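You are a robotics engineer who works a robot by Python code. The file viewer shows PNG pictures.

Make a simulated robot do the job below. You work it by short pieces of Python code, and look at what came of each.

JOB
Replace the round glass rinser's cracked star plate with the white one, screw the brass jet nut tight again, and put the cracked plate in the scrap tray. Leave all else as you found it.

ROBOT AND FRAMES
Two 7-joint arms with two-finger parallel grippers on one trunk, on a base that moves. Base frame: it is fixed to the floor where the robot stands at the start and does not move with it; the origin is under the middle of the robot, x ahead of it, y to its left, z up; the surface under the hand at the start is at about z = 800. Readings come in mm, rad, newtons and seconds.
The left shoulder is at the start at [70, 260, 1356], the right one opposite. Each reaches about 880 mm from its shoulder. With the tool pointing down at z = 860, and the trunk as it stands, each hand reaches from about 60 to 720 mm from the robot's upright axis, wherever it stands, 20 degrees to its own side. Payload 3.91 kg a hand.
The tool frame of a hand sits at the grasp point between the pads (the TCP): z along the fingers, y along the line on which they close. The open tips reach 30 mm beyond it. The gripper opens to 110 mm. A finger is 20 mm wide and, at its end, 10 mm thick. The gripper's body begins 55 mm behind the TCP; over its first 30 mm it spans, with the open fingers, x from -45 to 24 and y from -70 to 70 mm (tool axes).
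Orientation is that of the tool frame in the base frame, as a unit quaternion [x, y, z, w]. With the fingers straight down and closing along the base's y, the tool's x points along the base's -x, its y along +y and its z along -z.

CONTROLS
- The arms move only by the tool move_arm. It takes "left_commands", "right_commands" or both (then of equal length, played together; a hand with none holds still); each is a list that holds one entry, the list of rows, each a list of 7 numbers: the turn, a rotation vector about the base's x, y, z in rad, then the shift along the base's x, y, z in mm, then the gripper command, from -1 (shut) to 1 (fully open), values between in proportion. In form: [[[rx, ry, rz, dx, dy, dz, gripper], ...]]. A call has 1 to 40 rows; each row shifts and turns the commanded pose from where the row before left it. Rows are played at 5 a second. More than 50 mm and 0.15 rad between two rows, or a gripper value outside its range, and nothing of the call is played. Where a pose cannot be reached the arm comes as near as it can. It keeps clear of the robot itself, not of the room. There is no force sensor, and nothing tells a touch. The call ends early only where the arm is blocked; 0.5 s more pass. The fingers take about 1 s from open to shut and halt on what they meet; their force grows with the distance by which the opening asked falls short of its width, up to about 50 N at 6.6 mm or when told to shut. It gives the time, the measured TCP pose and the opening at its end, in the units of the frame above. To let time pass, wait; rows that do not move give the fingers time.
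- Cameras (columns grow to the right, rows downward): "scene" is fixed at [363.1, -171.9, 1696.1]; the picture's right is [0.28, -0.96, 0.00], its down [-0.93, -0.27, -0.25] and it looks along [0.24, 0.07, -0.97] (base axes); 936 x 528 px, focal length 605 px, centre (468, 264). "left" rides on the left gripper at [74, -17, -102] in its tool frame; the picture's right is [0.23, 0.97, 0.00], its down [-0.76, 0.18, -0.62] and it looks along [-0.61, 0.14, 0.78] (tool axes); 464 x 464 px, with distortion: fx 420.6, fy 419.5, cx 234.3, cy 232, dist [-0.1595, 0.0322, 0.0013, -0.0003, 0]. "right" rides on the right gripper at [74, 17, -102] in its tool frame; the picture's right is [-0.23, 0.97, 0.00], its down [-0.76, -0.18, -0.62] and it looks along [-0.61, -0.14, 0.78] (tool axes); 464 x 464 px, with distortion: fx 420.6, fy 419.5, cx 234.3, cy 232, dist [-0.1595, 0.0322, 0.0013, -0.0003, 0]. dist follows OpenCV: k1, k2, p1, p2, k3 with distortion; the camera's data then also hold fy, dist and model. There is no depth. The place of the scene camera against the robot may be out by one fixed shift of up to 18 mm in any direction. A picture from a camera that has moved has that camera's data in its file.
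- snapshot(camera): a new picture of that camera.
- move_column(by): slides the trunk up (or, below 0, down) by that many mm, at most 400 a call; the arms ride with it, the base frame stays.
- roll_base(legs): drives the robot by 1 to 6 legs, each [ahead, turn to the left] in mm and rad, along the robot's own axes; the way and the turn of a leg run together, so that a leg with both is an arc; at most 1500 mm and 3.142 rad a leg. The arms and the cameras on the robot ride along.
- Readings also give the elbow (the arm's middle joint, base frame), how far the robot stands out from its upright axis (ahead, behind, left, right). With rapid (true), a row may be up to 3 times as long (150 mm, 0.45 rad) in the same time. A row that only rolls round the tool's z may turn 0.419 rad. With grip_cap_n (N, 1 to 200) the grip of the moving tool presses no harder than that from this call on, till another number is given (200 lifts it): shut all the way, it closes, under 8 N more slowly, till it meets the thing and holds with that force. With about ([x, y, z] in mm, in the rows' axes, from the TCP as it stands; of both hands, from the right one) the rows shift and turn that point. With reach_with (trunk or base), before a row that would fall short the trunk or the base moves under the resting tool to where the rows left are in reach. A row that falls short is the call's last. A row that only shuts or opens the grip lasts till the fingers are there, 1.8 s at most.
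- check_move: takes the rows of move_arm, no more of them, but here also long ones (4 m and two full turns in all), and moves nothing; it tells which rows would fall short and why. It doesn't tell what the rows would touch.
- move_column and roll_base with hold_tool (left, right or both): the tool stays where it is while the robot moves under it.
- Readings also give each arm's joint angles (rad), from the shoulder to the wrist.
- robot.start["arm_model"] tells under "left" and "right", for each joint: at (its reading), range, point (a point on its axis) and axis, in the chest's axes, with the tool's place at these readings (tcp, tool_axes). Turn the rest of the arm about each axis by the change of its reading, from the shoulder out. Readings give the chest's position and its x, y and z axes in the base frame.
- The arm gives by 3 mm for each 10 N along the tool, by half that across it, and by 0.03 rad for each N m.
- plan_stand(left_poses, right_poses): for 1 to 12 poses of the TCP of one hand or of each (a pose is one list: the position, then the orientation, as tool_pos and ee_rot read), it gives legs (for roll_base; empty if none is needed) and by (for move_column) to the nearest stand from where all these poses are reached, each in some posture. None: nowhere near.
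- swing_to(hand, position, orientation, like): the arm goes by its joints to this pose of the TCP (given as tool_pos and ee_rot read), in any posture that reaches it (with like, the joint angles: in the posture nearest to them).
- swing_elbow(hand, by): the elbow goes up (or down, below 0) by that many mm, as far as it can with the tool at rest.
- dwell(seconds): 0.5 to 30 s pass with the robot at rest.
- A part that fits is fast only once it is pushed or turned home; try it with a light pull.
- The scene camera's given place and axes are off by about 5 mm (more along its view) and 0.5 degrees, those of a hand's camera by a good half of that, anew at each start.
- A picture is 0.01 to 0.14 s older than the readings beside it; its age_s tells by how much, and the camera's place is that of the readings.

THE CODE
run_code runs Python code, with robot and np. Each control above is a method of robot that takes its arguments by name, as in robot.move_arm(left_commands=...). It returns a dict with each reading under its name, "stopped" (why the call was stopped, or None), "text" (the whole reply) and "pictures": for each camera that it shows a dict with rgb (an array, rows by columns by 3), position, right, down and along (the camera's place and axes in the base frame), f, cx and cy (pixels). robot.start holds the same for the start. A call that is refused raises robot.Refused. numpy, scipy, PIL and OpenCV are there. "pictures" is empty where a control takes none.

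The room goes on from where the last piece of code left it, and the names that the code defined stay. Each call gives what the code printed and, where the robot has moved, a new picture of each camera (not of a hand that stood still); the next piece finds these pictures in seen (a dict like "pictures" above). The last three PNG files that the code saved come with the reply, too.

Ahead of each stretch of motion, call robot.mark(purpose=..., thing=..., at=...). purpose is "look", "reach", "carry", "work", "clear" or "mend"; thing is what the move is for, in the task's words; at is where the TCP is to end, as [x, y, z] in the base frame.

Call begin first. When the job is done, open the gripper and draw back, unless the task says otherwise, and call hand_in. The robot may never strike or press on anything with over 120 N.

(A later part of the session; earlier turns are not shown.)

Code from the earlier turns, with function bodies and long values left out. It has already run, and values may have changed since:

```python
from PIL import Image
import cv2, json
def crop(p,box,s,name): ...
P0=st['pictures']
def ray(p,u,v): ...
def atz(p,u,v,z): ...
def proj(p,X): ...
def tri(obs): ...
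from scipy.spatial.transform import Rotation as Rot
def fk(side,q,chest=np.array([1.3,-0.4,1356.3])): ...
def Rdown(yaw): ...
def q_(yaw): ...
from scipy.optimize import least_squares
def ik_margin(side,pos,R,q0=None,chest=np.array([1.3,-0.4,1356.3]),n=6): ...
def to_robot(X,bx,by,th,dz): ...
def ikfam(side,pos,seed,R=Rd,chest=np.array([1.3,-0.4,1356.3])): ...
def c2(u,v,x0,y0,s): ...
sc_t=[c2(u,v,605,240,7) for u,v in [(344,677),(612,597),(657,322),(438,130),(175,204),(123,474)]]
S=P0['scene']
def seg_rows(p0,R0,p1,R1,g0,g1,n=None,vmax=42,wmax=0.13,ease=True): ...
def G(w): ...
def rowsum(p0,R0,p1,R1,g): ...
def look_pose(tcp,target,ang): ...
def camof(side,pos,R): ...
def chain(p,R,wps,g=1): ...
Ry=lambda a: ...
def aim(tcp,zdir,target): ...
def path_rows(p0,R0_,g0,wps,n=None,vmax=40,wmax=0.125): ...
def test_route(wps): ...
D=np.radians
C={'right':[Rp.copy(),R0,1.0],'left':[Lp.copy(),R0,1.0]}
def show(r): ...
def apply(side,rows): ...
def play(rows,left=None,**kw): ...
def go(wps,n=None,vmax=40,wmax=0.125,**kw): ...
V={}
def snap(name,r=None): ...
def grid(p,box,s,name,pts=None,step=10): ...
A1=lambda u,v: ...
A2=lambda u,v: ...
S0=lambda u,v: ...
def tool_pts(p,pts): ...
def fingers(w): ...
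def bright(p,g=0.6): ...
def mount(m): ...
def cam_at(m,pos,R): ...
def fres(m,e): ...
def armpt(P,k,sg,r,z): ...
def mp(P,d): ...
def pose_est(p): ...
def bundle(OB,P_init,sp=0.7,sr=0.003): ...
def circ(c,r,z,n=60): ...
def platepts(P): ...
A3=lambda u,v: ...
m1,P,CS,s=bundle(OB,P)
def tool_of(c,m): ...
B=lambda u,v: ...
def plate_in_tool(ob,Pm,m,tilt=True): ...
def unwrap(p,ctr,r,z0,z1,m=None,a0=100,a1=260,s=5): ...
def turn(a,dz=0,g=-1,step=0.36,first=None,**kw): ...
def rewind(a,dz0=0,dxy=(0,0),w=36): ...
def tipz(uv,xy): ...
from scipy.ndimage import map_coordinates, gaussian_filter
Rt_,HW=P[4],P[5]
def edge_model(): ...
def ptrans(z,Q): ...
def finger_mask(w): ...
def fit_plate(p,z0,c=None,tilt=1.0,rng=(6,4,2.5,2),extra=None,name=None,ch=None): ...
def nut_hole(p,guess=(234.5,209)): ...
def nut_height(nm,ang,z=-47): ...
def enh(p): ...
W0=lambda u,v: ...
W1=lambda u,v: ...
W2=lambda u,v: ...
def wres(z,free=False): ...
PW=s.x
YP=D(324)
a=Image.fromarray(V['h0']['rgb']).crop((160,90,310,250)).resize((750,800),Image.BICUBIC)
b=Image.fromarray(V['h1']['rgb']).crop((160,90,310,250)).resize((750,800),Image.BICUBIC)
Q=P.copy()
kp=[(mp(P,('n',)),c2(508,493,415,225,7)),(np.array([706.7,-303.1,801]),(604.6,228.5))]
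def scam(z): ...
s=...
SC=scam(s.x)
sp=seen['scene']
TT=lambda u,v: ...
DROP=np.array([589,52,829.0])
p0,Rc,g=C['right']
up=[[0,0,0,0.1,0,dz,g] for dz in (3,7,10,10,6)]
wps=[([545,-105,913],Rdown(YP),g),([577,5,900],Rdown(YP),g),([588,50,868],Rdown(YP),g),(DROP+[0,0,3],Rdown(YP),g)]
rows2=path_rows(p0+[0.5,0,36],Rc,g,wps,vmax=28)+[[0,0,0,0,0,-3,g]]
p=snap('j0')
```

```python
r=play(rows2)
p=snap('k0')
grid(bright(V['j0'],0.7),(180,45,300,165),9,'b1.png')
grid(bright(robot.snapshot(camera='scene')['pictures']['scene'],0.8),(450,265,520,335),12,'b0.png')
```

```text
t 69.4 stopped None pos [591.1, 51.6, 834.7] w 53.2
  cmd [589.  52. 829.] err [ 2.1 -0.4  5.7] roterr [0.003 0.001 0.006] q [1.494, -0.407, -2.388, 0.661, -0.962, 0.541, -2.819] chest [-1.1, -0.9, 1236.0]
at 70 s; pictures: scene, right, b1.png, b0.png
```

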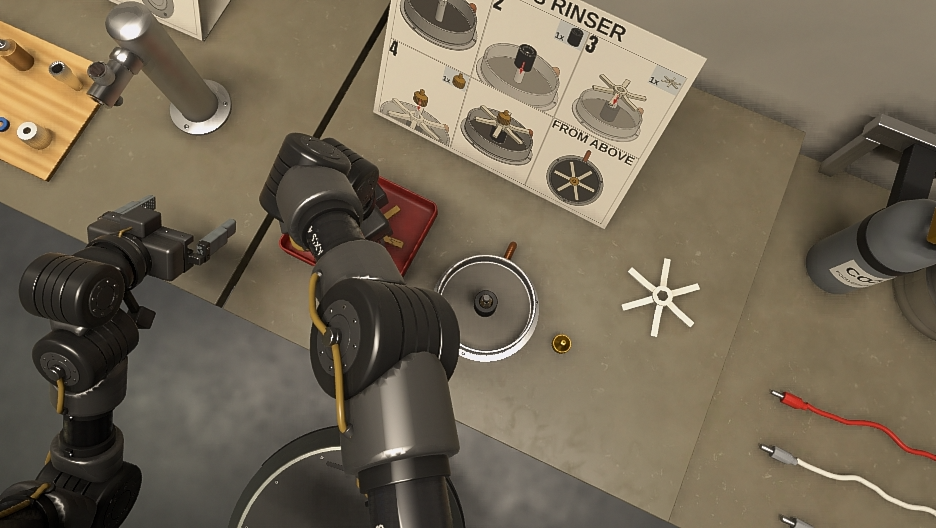

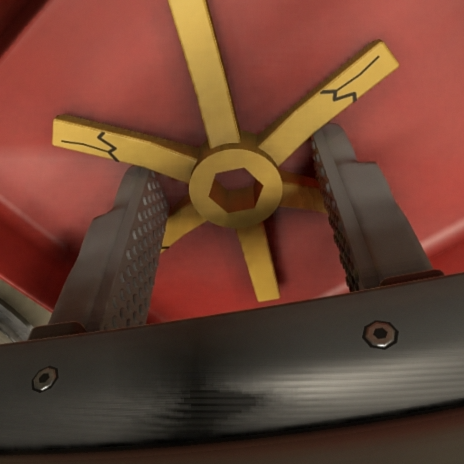

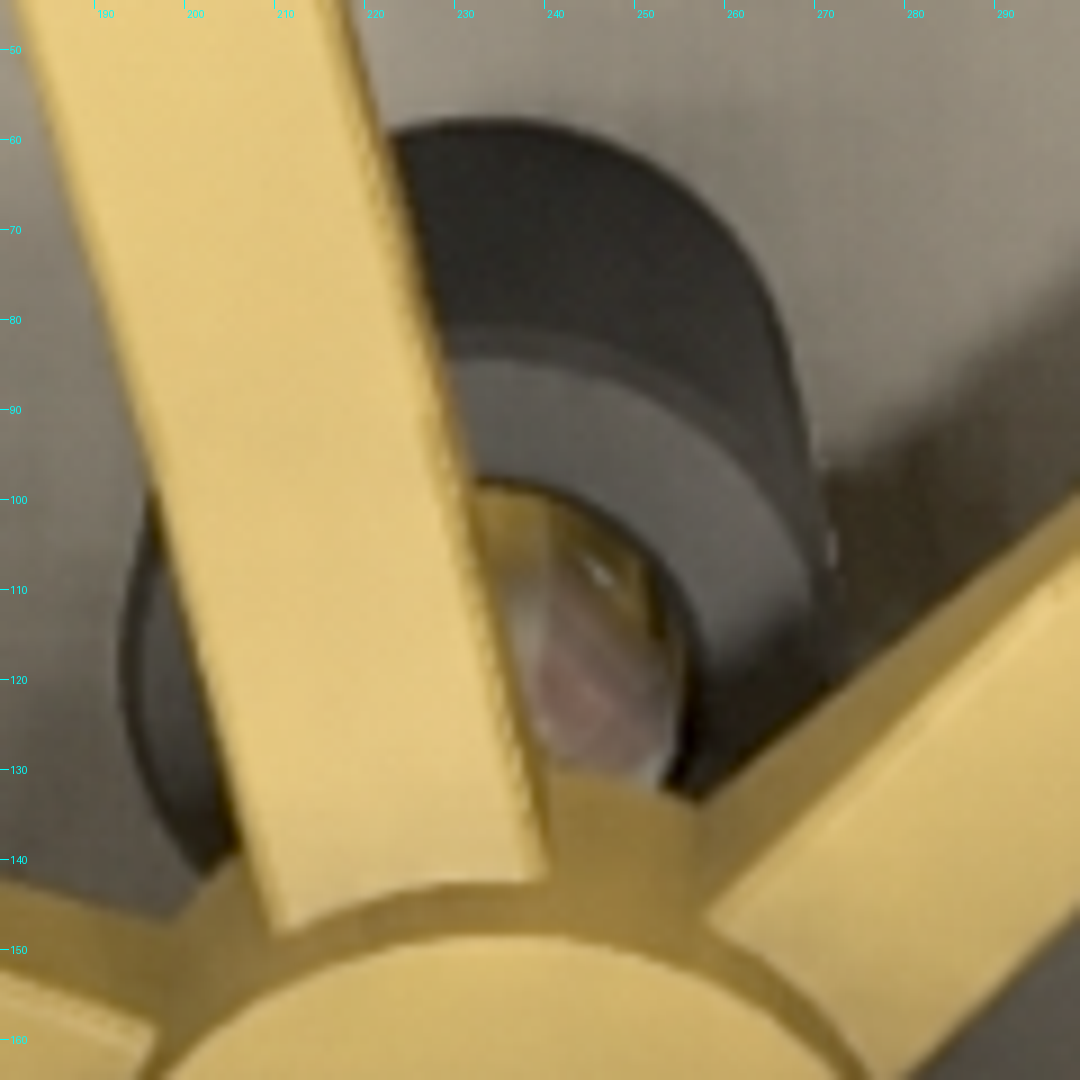

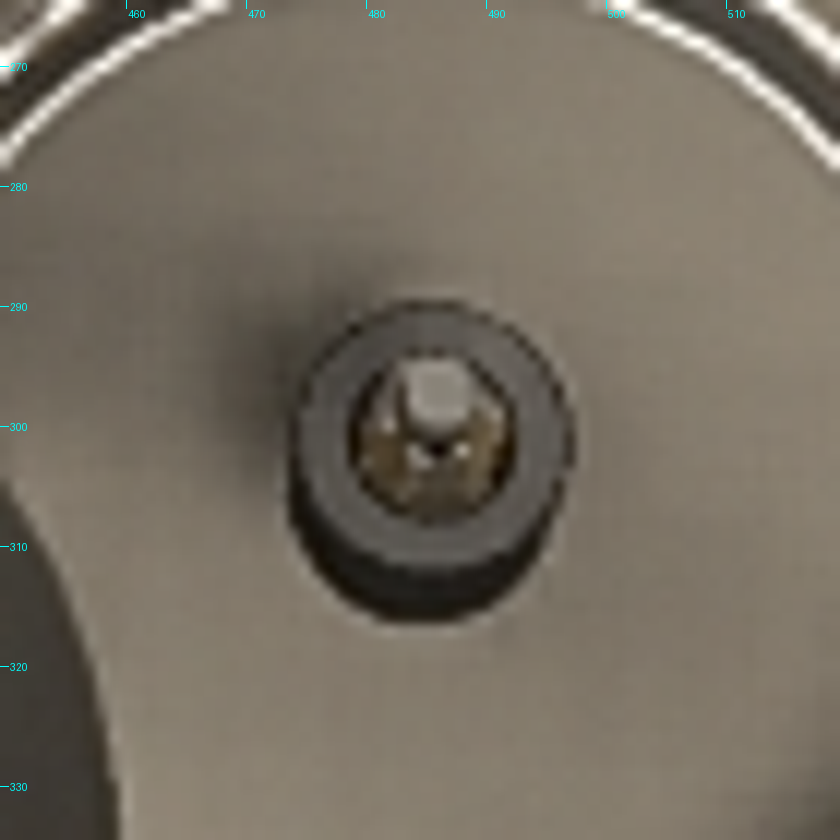

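```python
YW=D(302.6)
p0,Rc,g=C['right']
wps=[([589,52,862],Rdown(YP),G(68)),([594,10,905],Rdown(YP-0.02),G(68)),([608,-160,925],Rdown(5.48),G(68)),([621,-365,900],Rdown(YW+0.02),G(68)),([623.3,-410.4,856],Rdown(YW),G(68))]
rows=path_rows(p0,Rc,G(66),wps,vmax=38)
print(len(rows),robot.check_move(right_commands=[rows+[[0,0,0,0,0,-30,G(68)]]])['text'])
robot.mark(purpose='clear',thing='cracked star plate',at=[589,52,862])
r=play([[0,0,0,0,0,0,G(66)]])
p=snap('k1')
robot.mark(purpose='reach',thing='white star plate',at=[623.3,-410.4,827])
r=play(rows)
p=snap('w0')
```

```text
19 every row is in reach
t 72.6 stopped None pos [590.9, 51.9, 834.6] w 66.1
  cmd [589.  52. 829.] err [ 1.9 -0.1  5.6] roterr [-0.    -0.     0.006] q [1.492, -0.41, -2.391, 0.658, -0.963, 0.545, -2.819] chest [-1.0, -0.9, 1235.9]
t 76.9 stopped None pos [624.4, -412.5, 859.2] w 68.2
  cmd [ 623.3 -410.4  856. ] err [ 1.1 -2.1  3.2] roterr [0.    0.004 0.012] q [1.667, 0.508, -2.436, 1.072, -0.852, 0.44, -3.032] chest [1.0, -1.0, 1236.8]
at 77 s; pictures: scene, right
```

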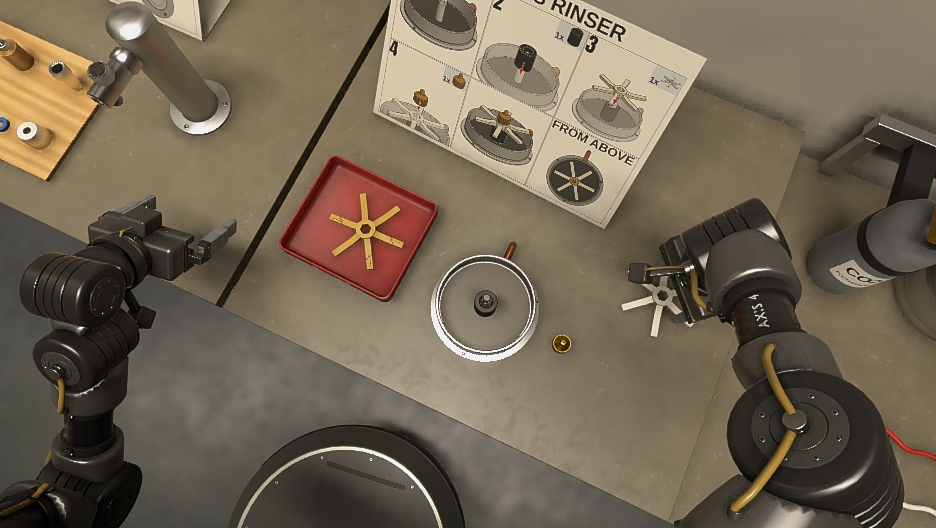

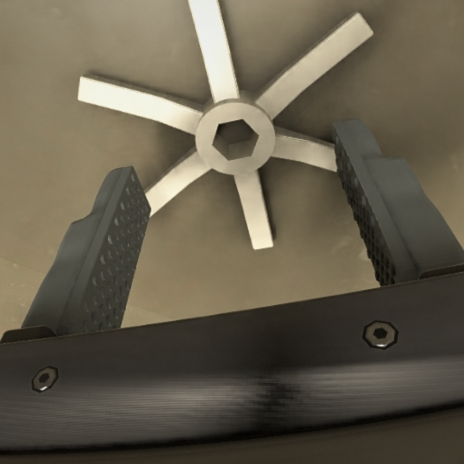

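```python
zw=fit_plate(V['w0'],[0,0,-56,D(59.5),0,0],name='b0.png')
zw=fit_plate(V['w0'],zw,tilt=1e4)
print('old plate in grip');fit_plate(V['j0'],[0,0,-24.5,D(60),0,0],tilt=1e4);fit_plate(V['i2'],[0,0,-24.5,D(60),0,0],tilt=1e4)
print('tray before/after release');fit_plate(V['k0'],[0,0,-24.5,D(60),0,0],tilt=1e4);fit_plate(V['k1'],[0,0,-25.5,D(60),0,0],tilt=1e4)
c=cam_at(m1,[0,0,0],Rdown(0))
pts=[]
for dz in (0,-4.3): pts+=list(proj(c,ptrans(zw,np.array([[r_*np.cos(a)-s_*HW*np.sin(a),r_*np.sin(a)+s_*HW*np.cos(a),dz] for r_ in (30,40,50,62.3) for a in np.arange(6)*np.pi/3 for s_ in (1,-1)]))))
pts+=list(proj(c,ptrans(zw,circ([0,0],14.45,7.5,30))))
grid(V['w0'],(65,40,305,200),6,'b1.png',pts)
```

```text
fit [ -2.71   0.45 -55.21] ang 59.41 tilt [ 0.005 -0.01 ] n 148 med 0.31
fit [ -2.74   0.48 -55.12] ang 59.34 tilt [ 0. -0.] n 148 med 0.4
old plate in grip
fit [  0.21   0.16 -24.99] ang 60.23 tilt [ 0. -0.] n 86 med 0.31
fit [  0.28   0.04 -25.01] ang 60.14 tilt [-0. -0.] n 114 med 0.49
tray before/after release
fit [  0.48  -0.14 -25.37] ang 60.07 tilt [-0. -0.] n 120 med 0.45
fit [  0.89  -0.23 -26.56] ang 60.14 tilt [-0. -0.] n 133 med 0.4
at 77 s; pictures: b0.png, b1.png
```

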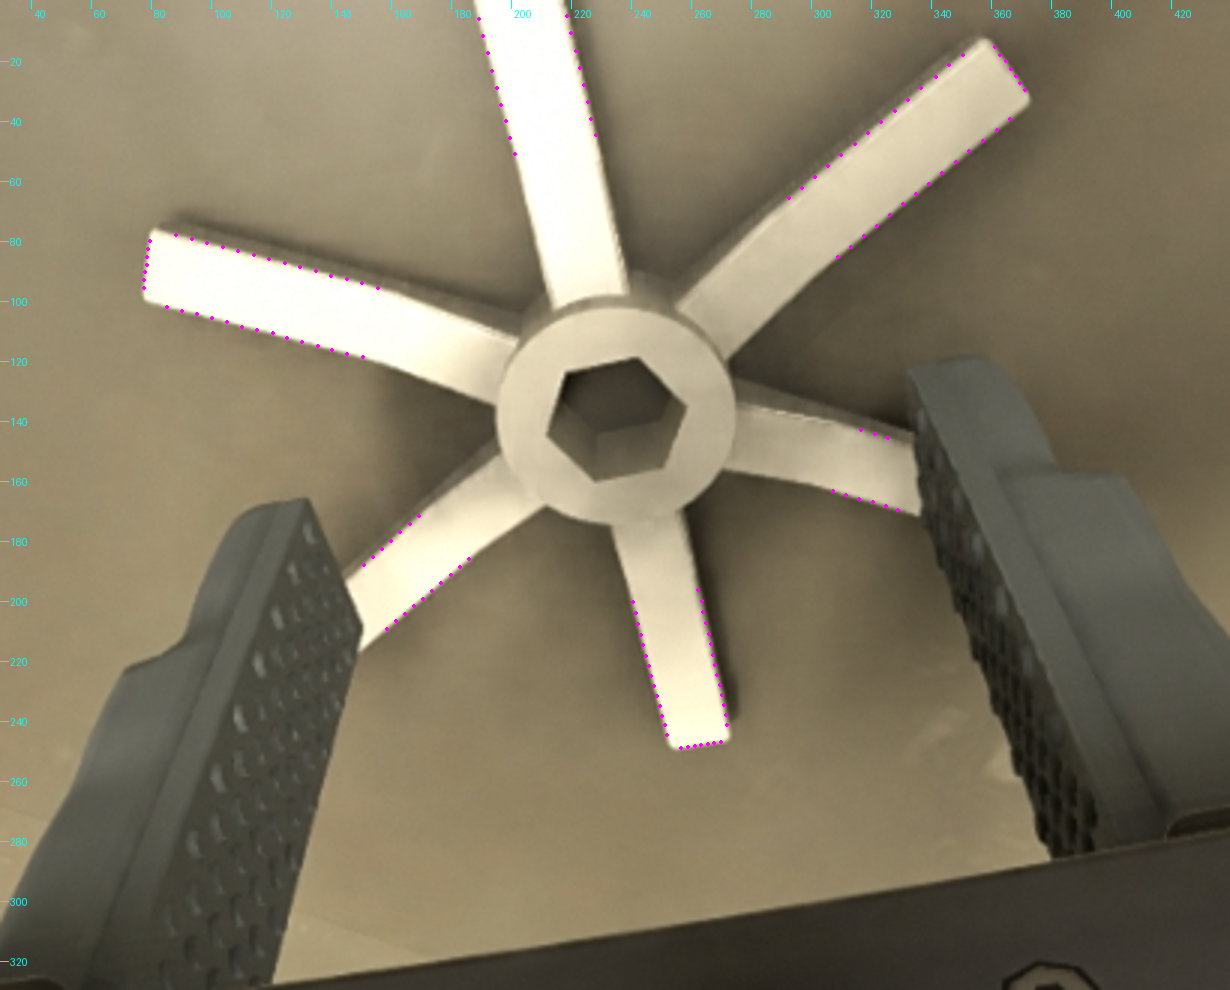

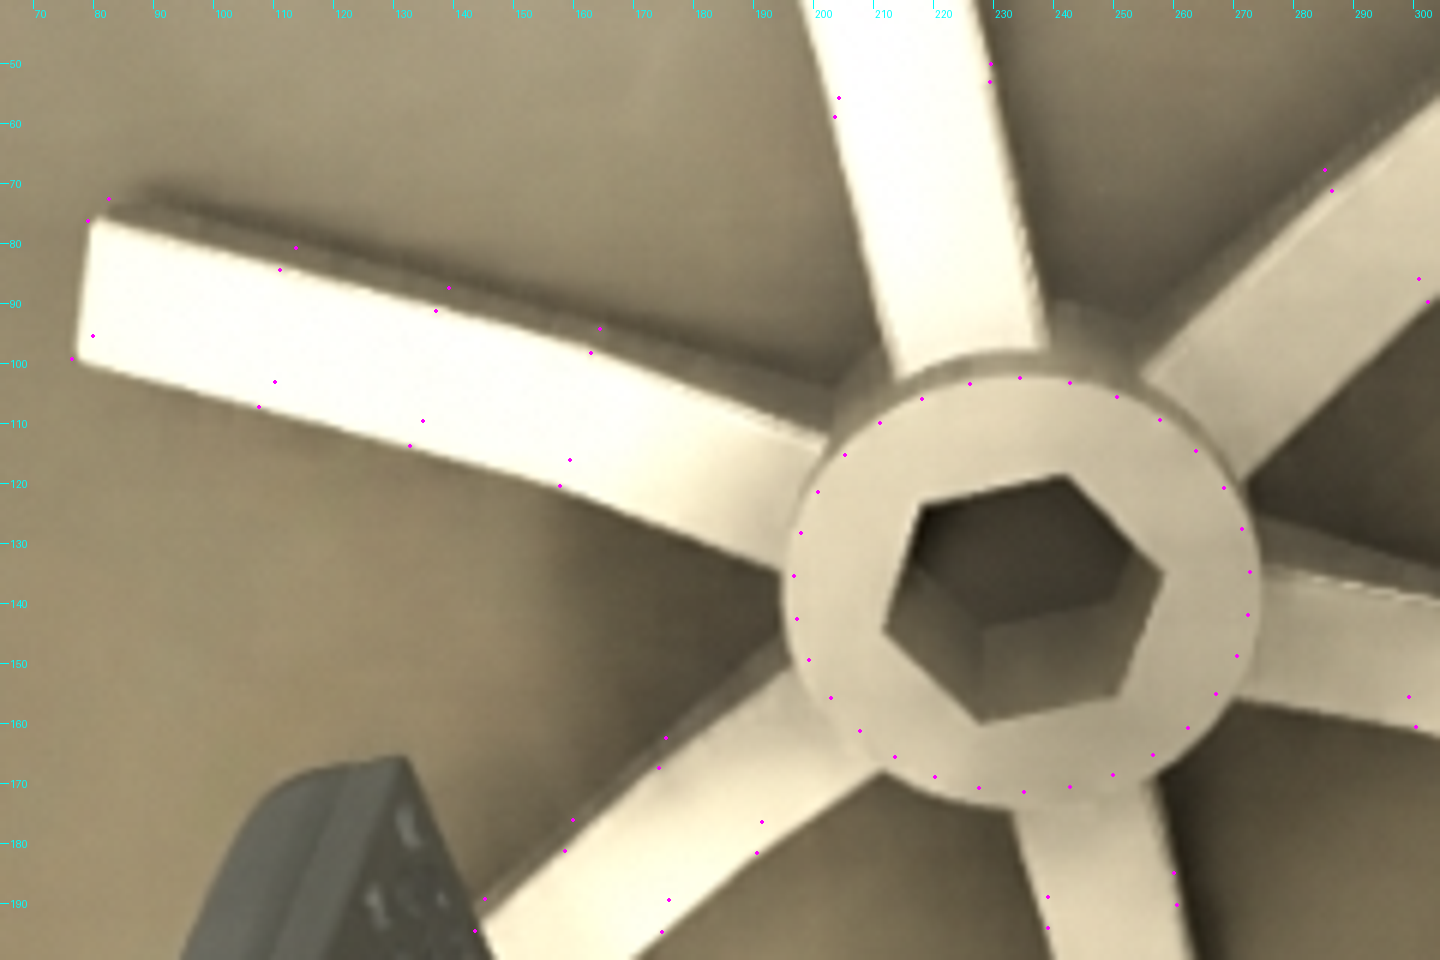

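```python
p0,Rc,g=C['right']
tgt=p0+[-0.8,1.9,-28.5]
rows=path_rows(p0,Rc,g,[(tgt+[0,0,2],Rdown(YW-0.012),G(66))],n=4)+[[0,0,0,0,0,-2,G(66)]]
r=play(rows)
p=snap('w1')
```

```text
t 78.5 stopped None pos [624.2, -409.9, 831.2] w 71.2
  cmd [ 622.5 -408.5  827.5] err [ 1.7 -1.4  3.7] roterr [0.001 0.002 0.003] q [1.6, 0.49, -2.431, 1.019, -0.815, 0.429, -3.016] chest [1.0, -0.7, 1236.8]
at 79 s; pictures: scene, right
```

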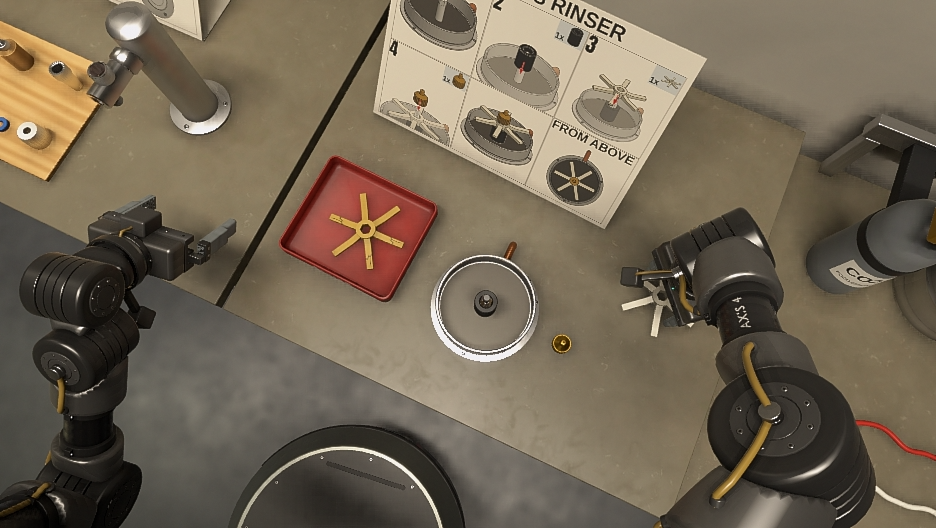

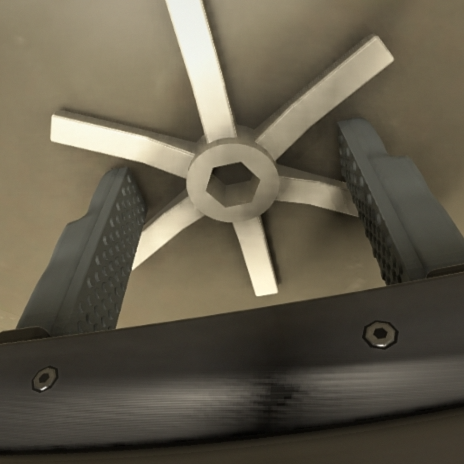

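```python
zw=fit_plate(V['w1'],[0,0,-26.5,D(60),0,0],tilt=1e4,name='b0.png')
```

```text
fit [ -0.84  -0.89 -26.47] ang 60.37 tilt [-0. -0.] n 152 med 0.39
at 79 s; pictures: b0.png
```

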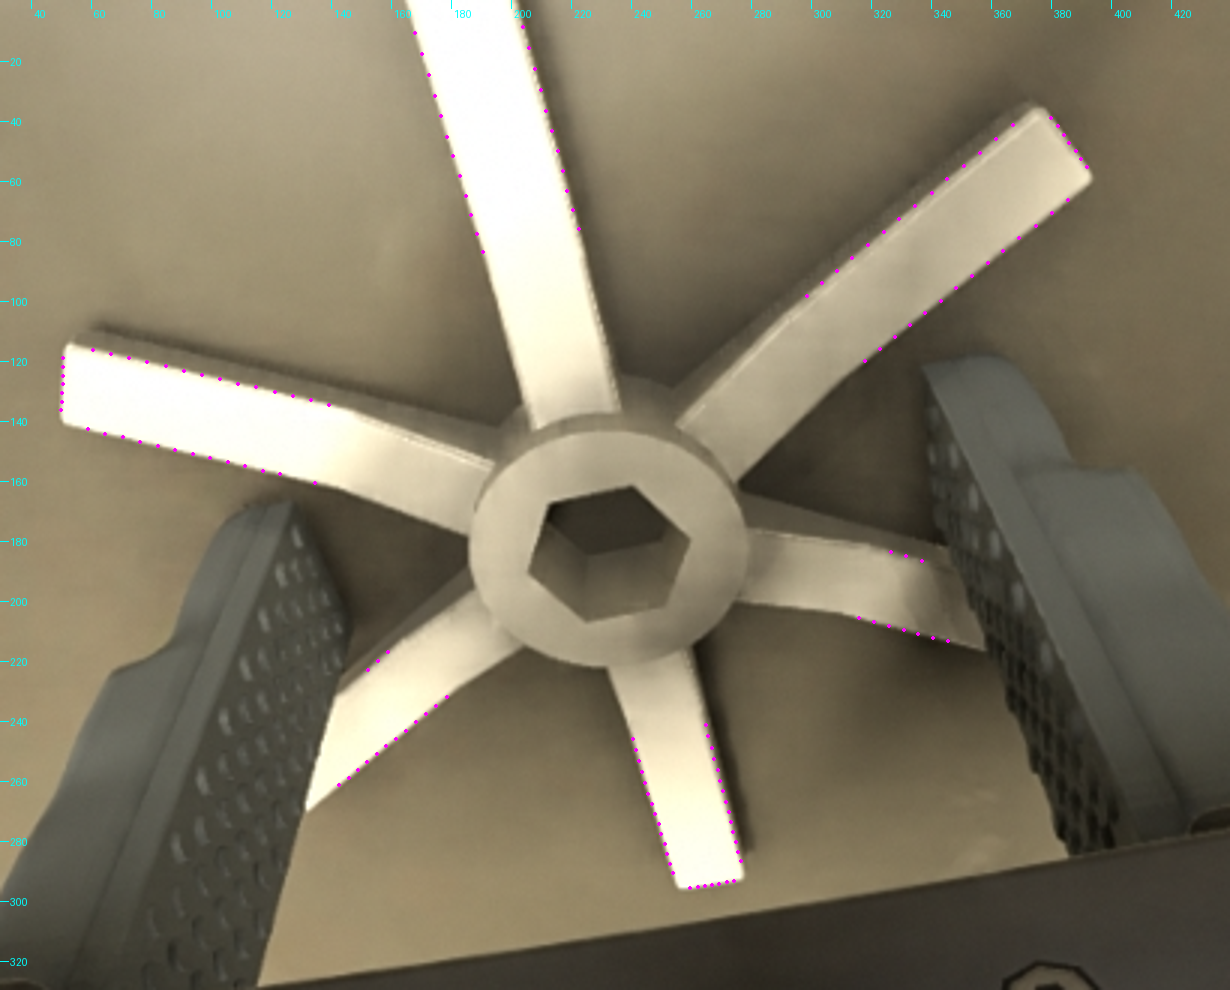

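```python
r=play([[0,0,0,0,0,0,G(44)]],grip_cap_n=18)
p=snap('w2')
if 50<r['right_gripper_width']<57:
    YS=D(321.8)
    robot.mark(purpose='carry',thing='white star plate',at=[530.4,-157.4,873])
    p0,Rc,g=C['right']
    wps=[(p0+[0,0,22],Rc,g),([610,-375,895],Rdown(5.31),g),([560,-240,918],Rdown(5.52),g),([533,-165,914],Rdown(YS),g),([530.4,-157.4,906],Rdown(YS),g)]
    rows=path_rows(p0,Rc,g,wps,vmax=28)
    ck=robot.check_move(right_commands=[rows])['text'];print(len(rows),ck)
    if 'every row' in ck:
        r=play(rows); p=snap('w3')
```

```text
t 83.7 stopped None pos [623.4, -409.8, 830.3] w 52.4
  cmd [ 622.5 -408.5  827.5] err [ 0.9 -1.3  2.8] roterr [0.004 0.003 0.003] q [1.599, 0.49, -2.431, 1.018, -0.815, 0.431, -3.016] chest [0.9, -0.7, 1236.8]
15 every row is in reach
t 87.4 stopped None pos [532.8, -157.8, 907.5] w 52.4
  cmd [ 530.4 -157.4  906. ] err [ 2.4 -0.4  1.5] roterr [ 0.002 -0.001  0.005] q [1.808, 0.26, -2.236, 1.689, -0.948, 0.161, -2.644] chest [1.0, 0.3, 1234.2]
at 88 s; pictures: scene, right
```

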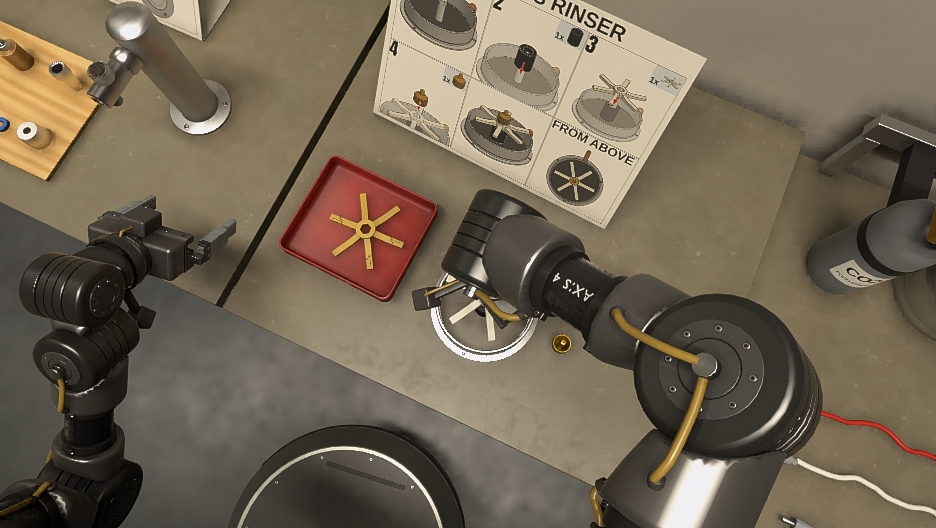

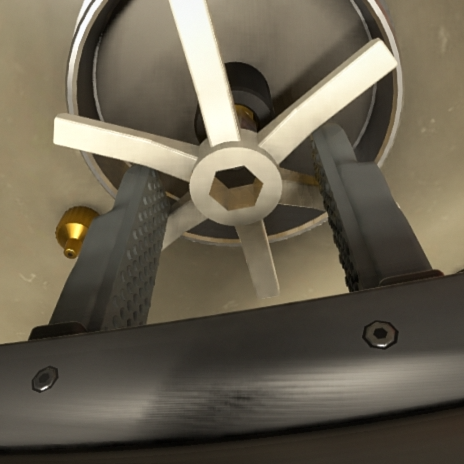

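```python
def plate_mask(z):
    c=cam_at(m1,[0,0,0],Rdown(0));M=np.zeros((464,464),np.uint8)
    for k in range(6):
        a=k*np.pi/3;u=np.array([np.cos(a),np.sin(a),0]);v=np.array([-u[1],u[0],0])
        q=proj(c,ptrans(z,np.array([r_*u+s_*HW*v+[0,0,dz] for r_ in(0,30,63) for s_ in(1,-1) for dz in (-5,2)])))
        cv2.fillConvexPoly(M,cv2.convexHull(q.astype(np.int32)),1)
    q=proj(c,ptrans(z,np.r_[circ([0,0],15,-5),circ([0,0],15,30)]));cv2.fillConvexPoly(M,cv2.convexHull(q.astype(np.int32)),1)
    return cv2.dilate(M,np.ones((11,11),np.uint8))
def fit_ring(p,zp,x0,r0,fixr=True,name=None,rng=(6,3,2)):
    c=cam_at(m1,[0,0,0],Rdown(0)); I=gaussian_filter(p['rgb'].astype(float).mean(2),0.6)
    M=finger_mask(p['w'])|plate_mask(zp); x=np.array(list(x0)+[r0],float)
    A=np.radians(np.arange(0,360,2.));U=np.c_[np.cos(A),np.sin(A),0*A]
    for R_ in rng:
        uv=proj(c,x[:3]+x[3]*U); tg=np.roll(uv,-1,0)-np.roll(uv,1,0);tg/=np.linalg.norm(tg,axis=1)[:,None]; n=np.c_[tg[:,1],-tg[:,0]]
        ok=(uv>6).all(1)&(uv<457).all(1); ii=np.clip(uv.round().astype(int),0,463); ok&=M[ii[:,1],ii[:,0]]==0
        t=np.arange(-R_,R_+.01,0.1); S_=uv[:,None]+t[None,:,None]*n[:,None]
        f=lambda d:map_coordinates(I,[S_[...,1]+d*n[:,1:2],S_[...,0]+d*n[:,0:1]],order=3,mode='nearest')
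        g=f(0)-0.5*(f(-2.5)+f(2.5)); j=g.argmax(1); ok&=(g.max(1)>7)&(j>0)&(j<len(t)-1)
        tgt=S_[np.arange(len(uv)),j]
        s=least_squares(lambda x:np.r_[((proj(c,x[:3]+x[3]*U[ok])-tgt[ok])*n[ok]).sum(1),(x[3]-r0)*(1e3 if fixr else 0.01)],x,loss='soft_l1',f_scale=0.3); x=s.x
    print('   ring',x.round(2),'n',ok.sum(),'med',np.median(np.abs(s.fun)).round(2),'minus plate',(x[:3]-zp[:3]).round(2))
    if name: grid(p,(30,0,440,330),3,name,tgt[ok],step=20)
    return x
import io,contextlib
Z={}
for nm,ang,zz in [('b3',29.8,-43.4),('d1',54.5,-46.8),('f0',27,-47.3),('f1',54.5,-48.8),('i0',62.5,-46.5),('i2',60,-25),('j0',60,-25),('w2',60,-26.5),('w3',60,-26.5)]:
    print(nm,end=' ');Z[nm]=fit_plate(V[nm],[-0.4 if nm!='i0' else 0,0 if nm!='i0' else -1.8,zz,D(ang),0,0],tilt=1e4)
c=cam_at(m1,[0,0,0],Rdown(0))
for zz in (-85,-88,-91,-94): print(zz,[np.linalg.norm(atz(c,u,v,zz)[:2]-Z['f1'][:2]).round(1) for u,v in [(89.5,95),(381.5,88),(268,216)]])
```

```text
b3 fit [ -0.55   0.01 -43.41] ang 29.78 tilt [ 0. -0.] n 134 med 0.39
d1 fit [ -0.94  -0.   -46.79] ang 54.57 tilt [ 0. -0.] n 126 med 0.4
f0 fit [ -0.63  -0.04 -47.37] ang 26.82 tilt [-0. -0.] n 130 med 0.31
f1 fit [ -0.58   0.06 -48.83] ang 54.57 tilt [-0. -0.] n 122 med 0.39
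i0 fit [  0.06  -1.75 -46.83] ang 62.56 tilt [-0. -0.] n 135 med 0.4
i2 fit [  0.28   0.04 -25.01] ang 60.14 tilt [-0. -0.] n 114 med 0.5
j0 fit [  0.21   0.16 -24.99] ang 60.23 tilt [ 0. -0.] n 86 med 0.31
w2 fit [  0.32  -0.16 -26.14] ang 60.05 tilt [-0. -0.] n 120 med 0.51
w3 fit [  0.36  -0.   -26.17] ang 60.28 tilt [-0. -0.] n 117 med 0.64
-85 [np.float64(66.6), np.float64(67.0), np.float64(64.5)]
-88 [np.float64(67.6), np.float64(67.9), np.float64(66.7)]
-91 [np.float64(68.6), np.float64(68.9), np.float64(68.9)]
-94 [np.float64(69.6), np.float64(69.9), np.float64(71.1)]
at 88 s; pictures: none, as the robot has not moved
```

```python
RG={}
for nm in ('b3','d1','f0','f1','i0','i2'):
    print(nm,end='');RG[nm]=fit_ring(V[nm],Z[nm],Z[nm][:3]+[0,0,-42],68.7)
print('j0',end='');RG['j0']=fit_ring(V['j0'],Z['j0'],[-0.5,0,-103],68.7)
print('w3',end='');RG['w3']=fit_ring(V['w3'],Z['w3'],[0,0,-101],68.7,name='b0.png')
for nm,uv in (('i0',c2(505,942,180,85,10)),('i2',c2(618,648,30,0,3))):
    t=tipz(uv,RG[nm][:2]);print('stem top',nm,t.round(2),(t-Z[nm][:3]).round(2))
grid(bright(V['w3'],0.7),(180,45,300,165),9,'b1.png')
```

```text
b3   ring [ -0.29  -0.07 -85.39  68.7 ] n 50 med 0.1 minus plate [  0.26  -0.08 -41.98]
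d1   ring [ -0.68  -0.04 -88.79  68.7 ] n 53 med 0.1 minus plate [  0.27  -0.04 -42.01]
f0   ring [ -0.63  -0.07 -89.36  68.7 ] n 50 med 0.09 minus plate [ -0.    -0.02 -41.98]
f1   ring [ -0.35   0.23 -90.86  68.7 ] n 53 med 0.1 minus plate [  0.24   0.17 -42.03]
i0   ring [  0.38  -1.65 -88.93  68.7 ] n 47 med 0.1 minus plate [  0.32   0.09 -42.1 ]
i2   ring [  0.66   0.14 -66.84  68.7 ] n 41 med 0.11 minus plate [  0.38   0.1  -41.83]
j0   ring [  -1.39   -0.36 -103.28   68.7 ] n 35 med 0.1 minus plate [ -1.6   -0.52 -78.29]
w3   ring [  -0.26   -0.45 -100.58   68.7 ] n 32 med 0.07 minus plate [ -0.62  -0.44 -74.4 ]
stem top i0 [  0.3   -1.94 -24.1 ] [ 0.24 -0.2  22.73]
stem top i2 [ 0.6  -0.14 -2.83] [ 0.32 -0.18 22.18]
at 88 s; pictures: b0.png, b1.png
```

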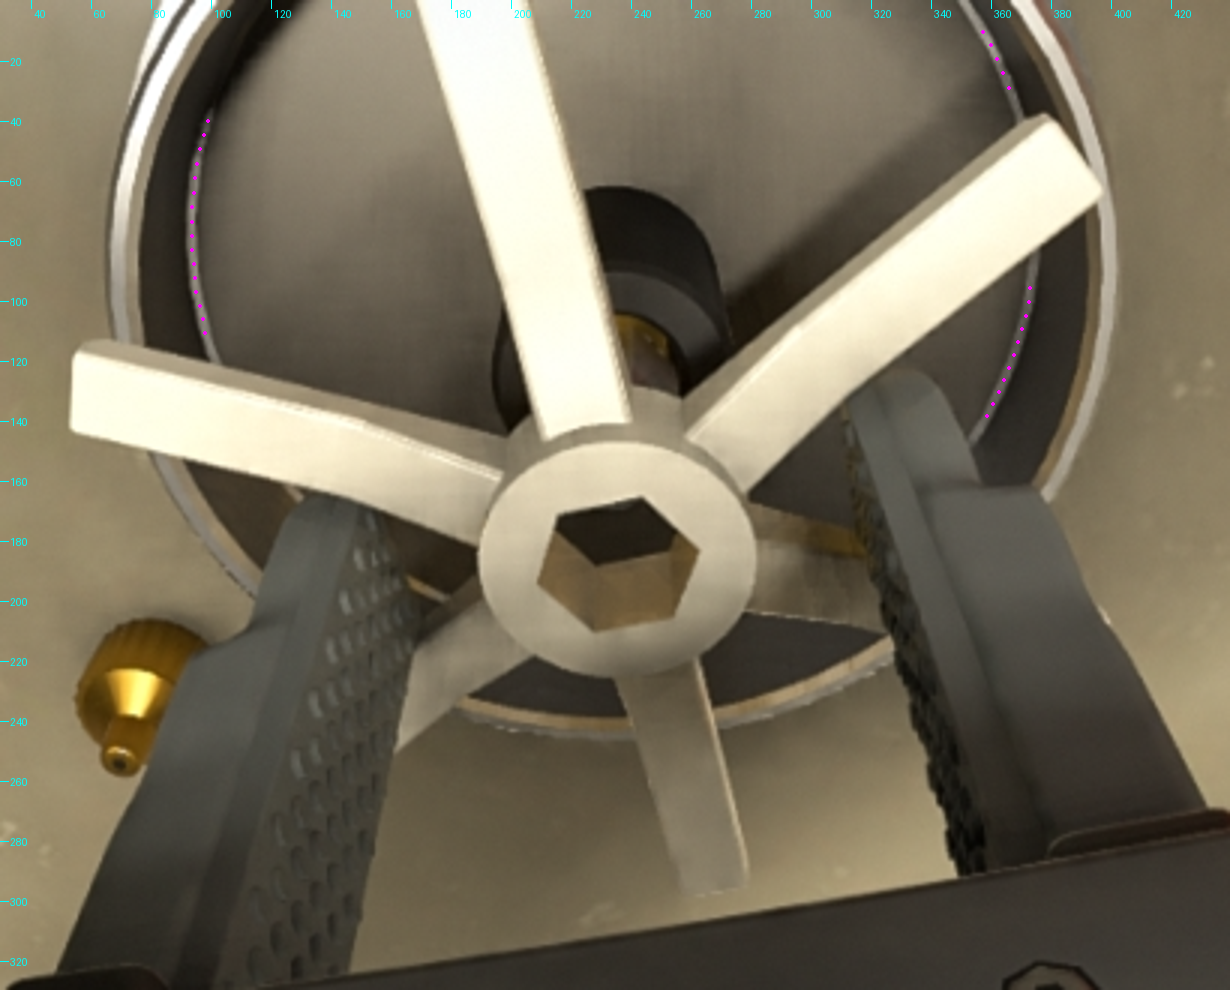

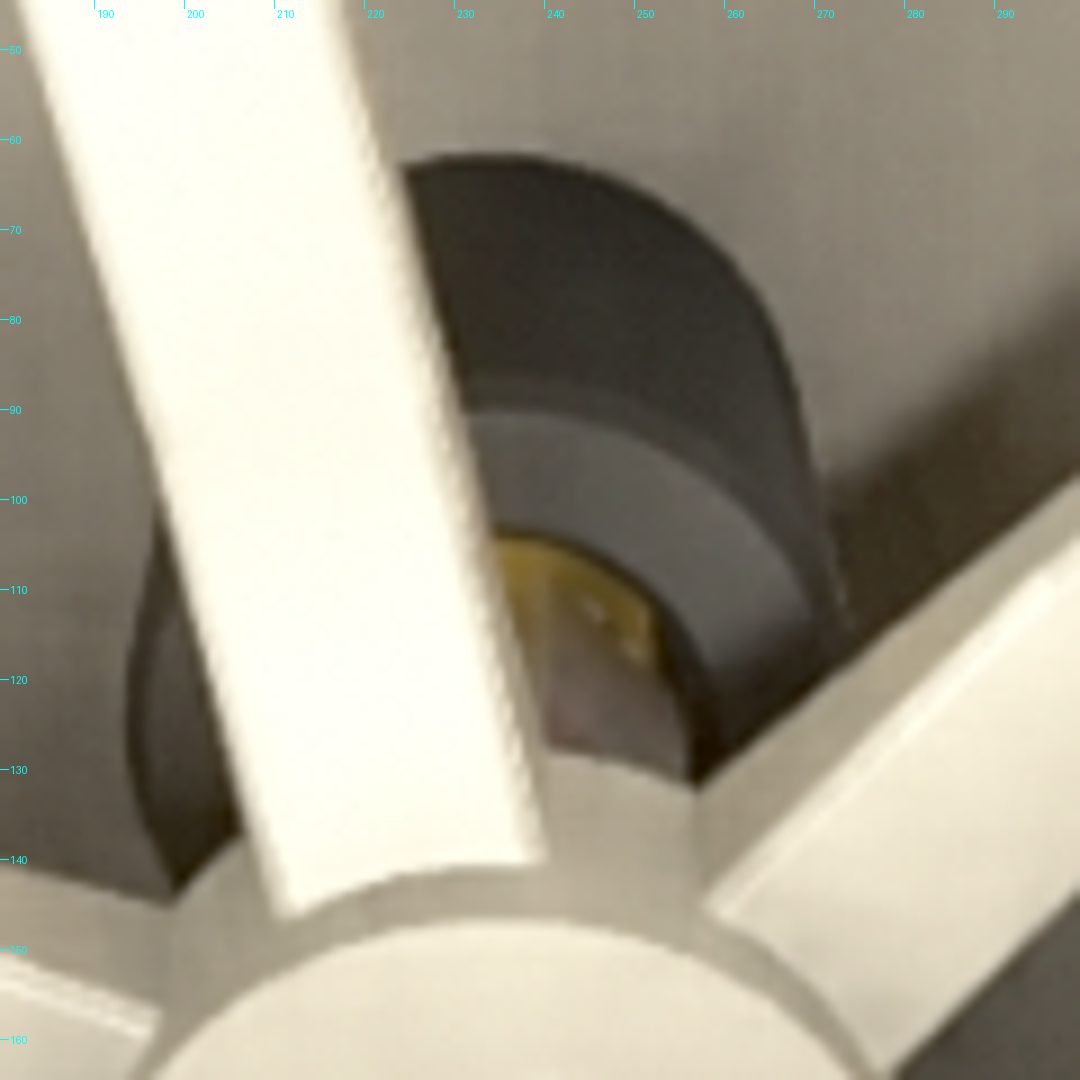

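```python
p0,Rc,g=C['right']
r=play([[0,0,0,-0.6,0.1,-4,g],[0,0,0,-0.3,0.1,-6,g],[0,0,0,0,0,-6,g],[0,0,0,0,0,-3.5,g]])
p=snap('w4')
```

```text
t 90.8 stopped None pos [530.4, -157.8, 888.3] w 53.0
  cmd [ 529.5 -157.2  886.5] err [ 0.9 -0.6  1.8] roterr [0.003 0.001 0.   ] q [1.77, 0.255, -2.246, 1.672, -0.93, 0.133, -2.653] chest [0.9, 0.3, 1234.2]
at 91 s; pictures: scene, right
```

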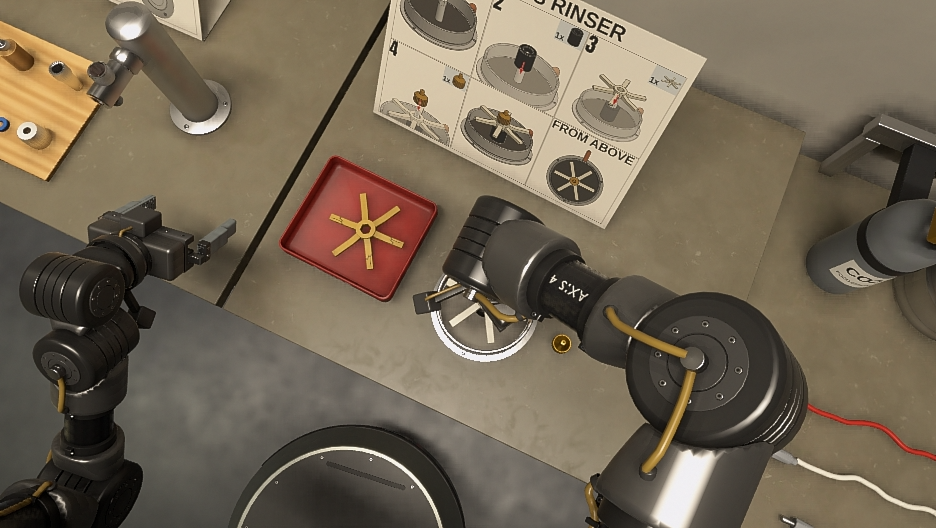

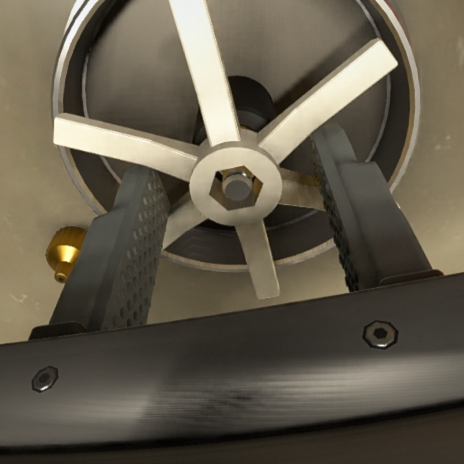

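```python
Z['w4']=fit_plate(V['w4'],Z['w3'],tilt=1e4);RG['w4']=fit_ring(V['w4'],Z['w4'],[0.5,0,-81],68.7)
grid(bright(V['w4'],0.8),(180,110,300,230),9,'b1.png')
```

```text
fit [  0.35   0.01 -26.14] ang 60.26 tilt [ 0. -0.] n 119 med 0.63
   ring [  0.56   0.27 -81.32  68.7 ] n 35 med 0.1 minus plate [  0.21   0.26 -55.18]
at 91 s; pictures: b1.png
```

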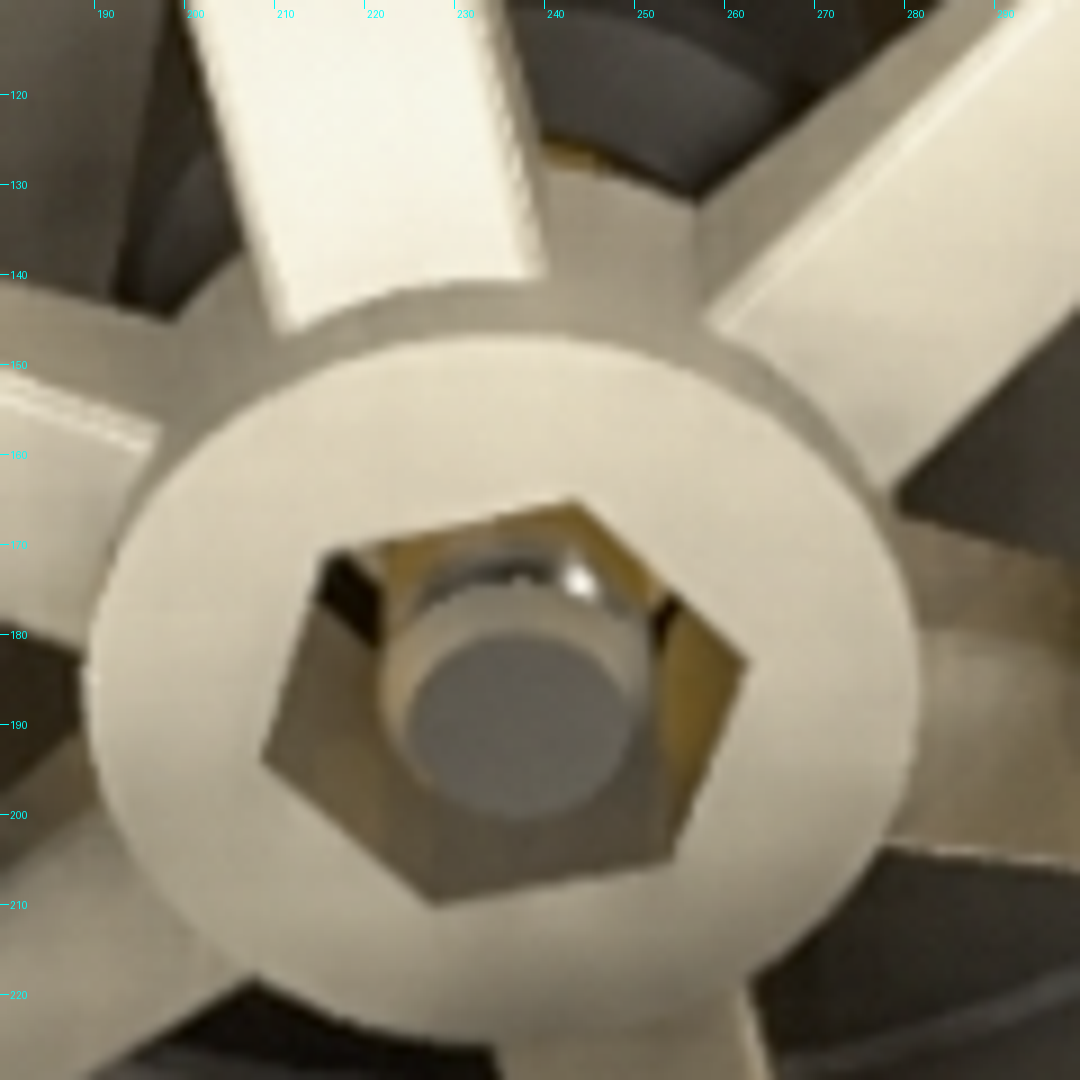

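```python
r=play([[0,0,0,0.1,0.15,-3,g],[0,0,0,0,0,-4.5,g],[0,0,0,0,0,-4,g],[0,0,0,0,0,-2.2,g]])
p=snap('w5')
```

```text
t 94.2 stopped None pos [531.3, -158.4, 876.0] w 53.0
  cmd [ 529.6 -157.   872.8] err [ 1.7 -1.3  3.2] roterr [0.003 0.001 0.003] q [1.744, 0.246, -2.255, 1.646, -0.918, 0.124, -2.667] chest [0.5, 0.3, 1234.2]
at 94 s; pictures: scene, right
```

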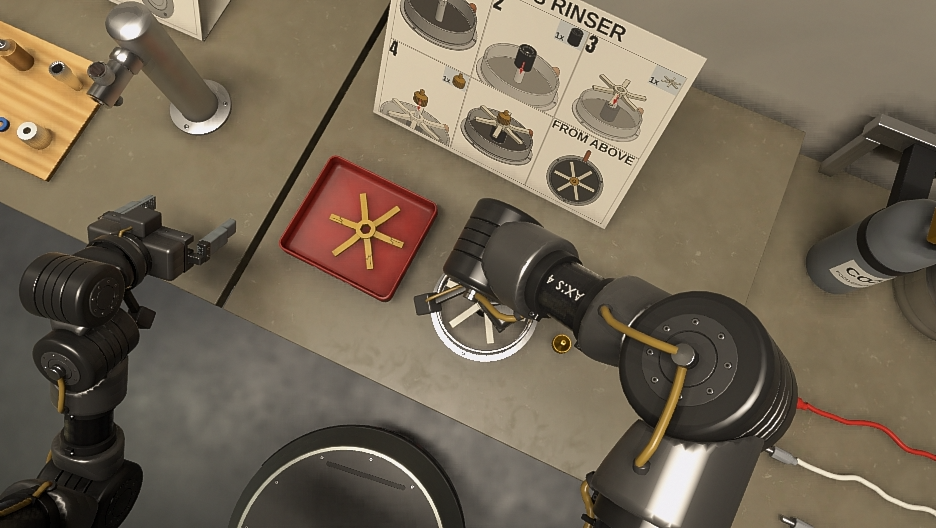

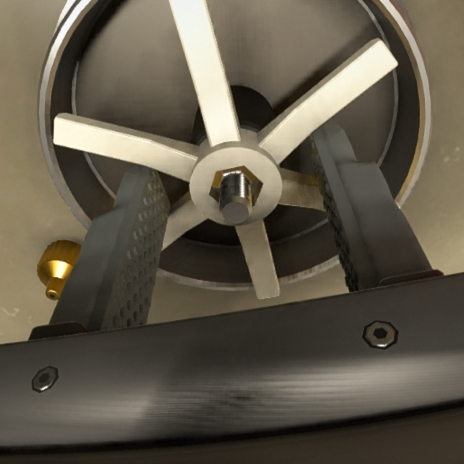

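```python
Z['w5']=fit_plate(V['w5'],Z['w4'],tilt=1e4);RG['w5']=fit_ring(V['w5'],Z['w5'],[0.5,0,-68],68.7)
a=Image.fromarray(bright(V['i2'],0.8)['rgb']).crop((180,110,300,240)).resize((840,910),Image.BICUBIC)
b=Image.fromarray(bright(V['w5'],0.8)['rgb']).crop((180,110,300,240)).resize((840,910),Image.BICUBIC)
Image.fromarray(np.hstack([a,b])).save('bb.png')
```

```text
fit [  0.33  -0.01 -26.09] ang 60.22 tilt [-0. -0.] n 121 med 0.69
   ring [  0.25  -0.38 -68.62  68.7 ] n 42 med 0.12 minus plate [ -0.08  -0.37 -42.53]
at 94 s; pictures: bb.png
```

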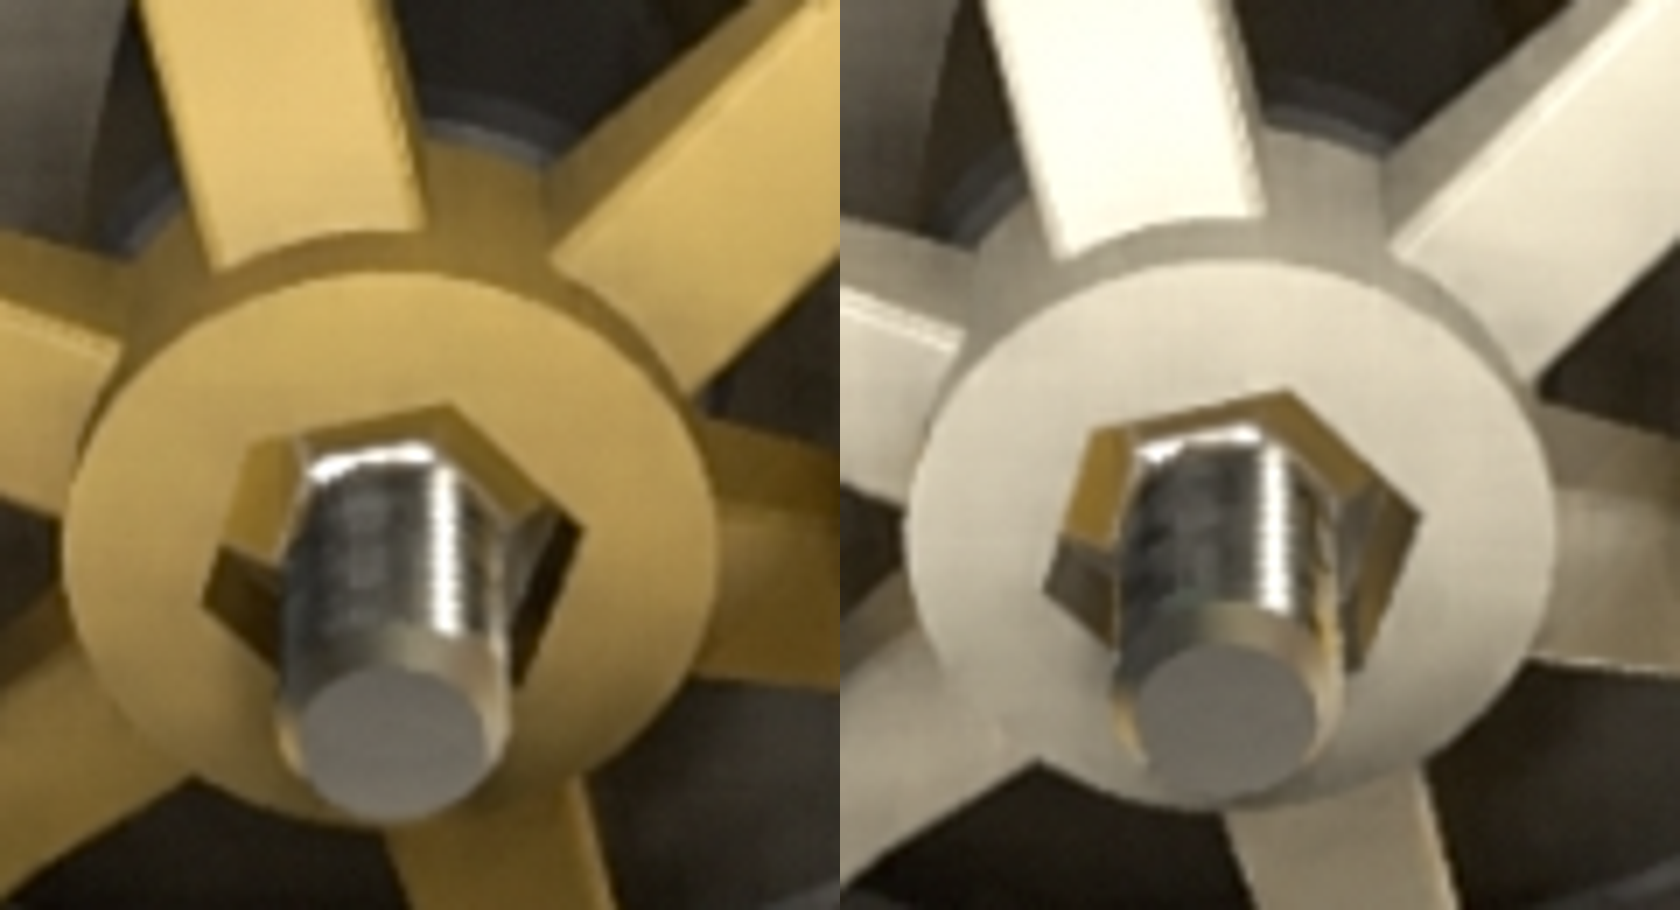

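```python
p0,Rc,g=C['right']
YN=5.68
wps=[(p0+[0,0,28],Rc,G(66)),([525,-190,913],Rdown(5.64),G(58)),([512,-262,900],Rdown(YN),G(46)),([508,-281.5,860],Rdown(YN),G(42))]
rows=path_rows(p0,Rc,G(66),wps,vmax=26)
print(len(rows),robot.check_move(right_commands=[rows])['text'])
robot.mark(purpose='clear',thing='white star plate',at=(p0+[0,0,28]).tolist())
r=play([[0,0,0,0,0,0,G(66)]])
p=snap('w6')
robot.mark(purpose='reach',thing='brass jet nut',at=[508,-281.5,833])
r=play(rows)
p=snap('n0')
```

```text
10 every row is in reach
t 96.9 stopped None pos [531.6, -159.3, 876.4] w 65.7
  cmd [ 529.6 -157.   872.8] err [ 2.  -2.2  3.6] roterr [ 0.006 -0.002  0.002] q [1.744, 0.251, -2.255, 1.648, -0.918, 0.122, -2.669] chest [0.9, 0.0, 1234.2]
t 99.4 stopped None pos [507.9, -284.5, 861.5] w 44.3
  cmd [ 508.  -281.5  860. ] err [-0.1 -3.   1.5] roterr [0.001 0.002 0.006] q [1.761, 0.534, -2.347, 1.77, -0.876, 0.038, -2.93] chest [0.9, 0.0, 1234.6]
at 99 s; pictures: scene, right
```

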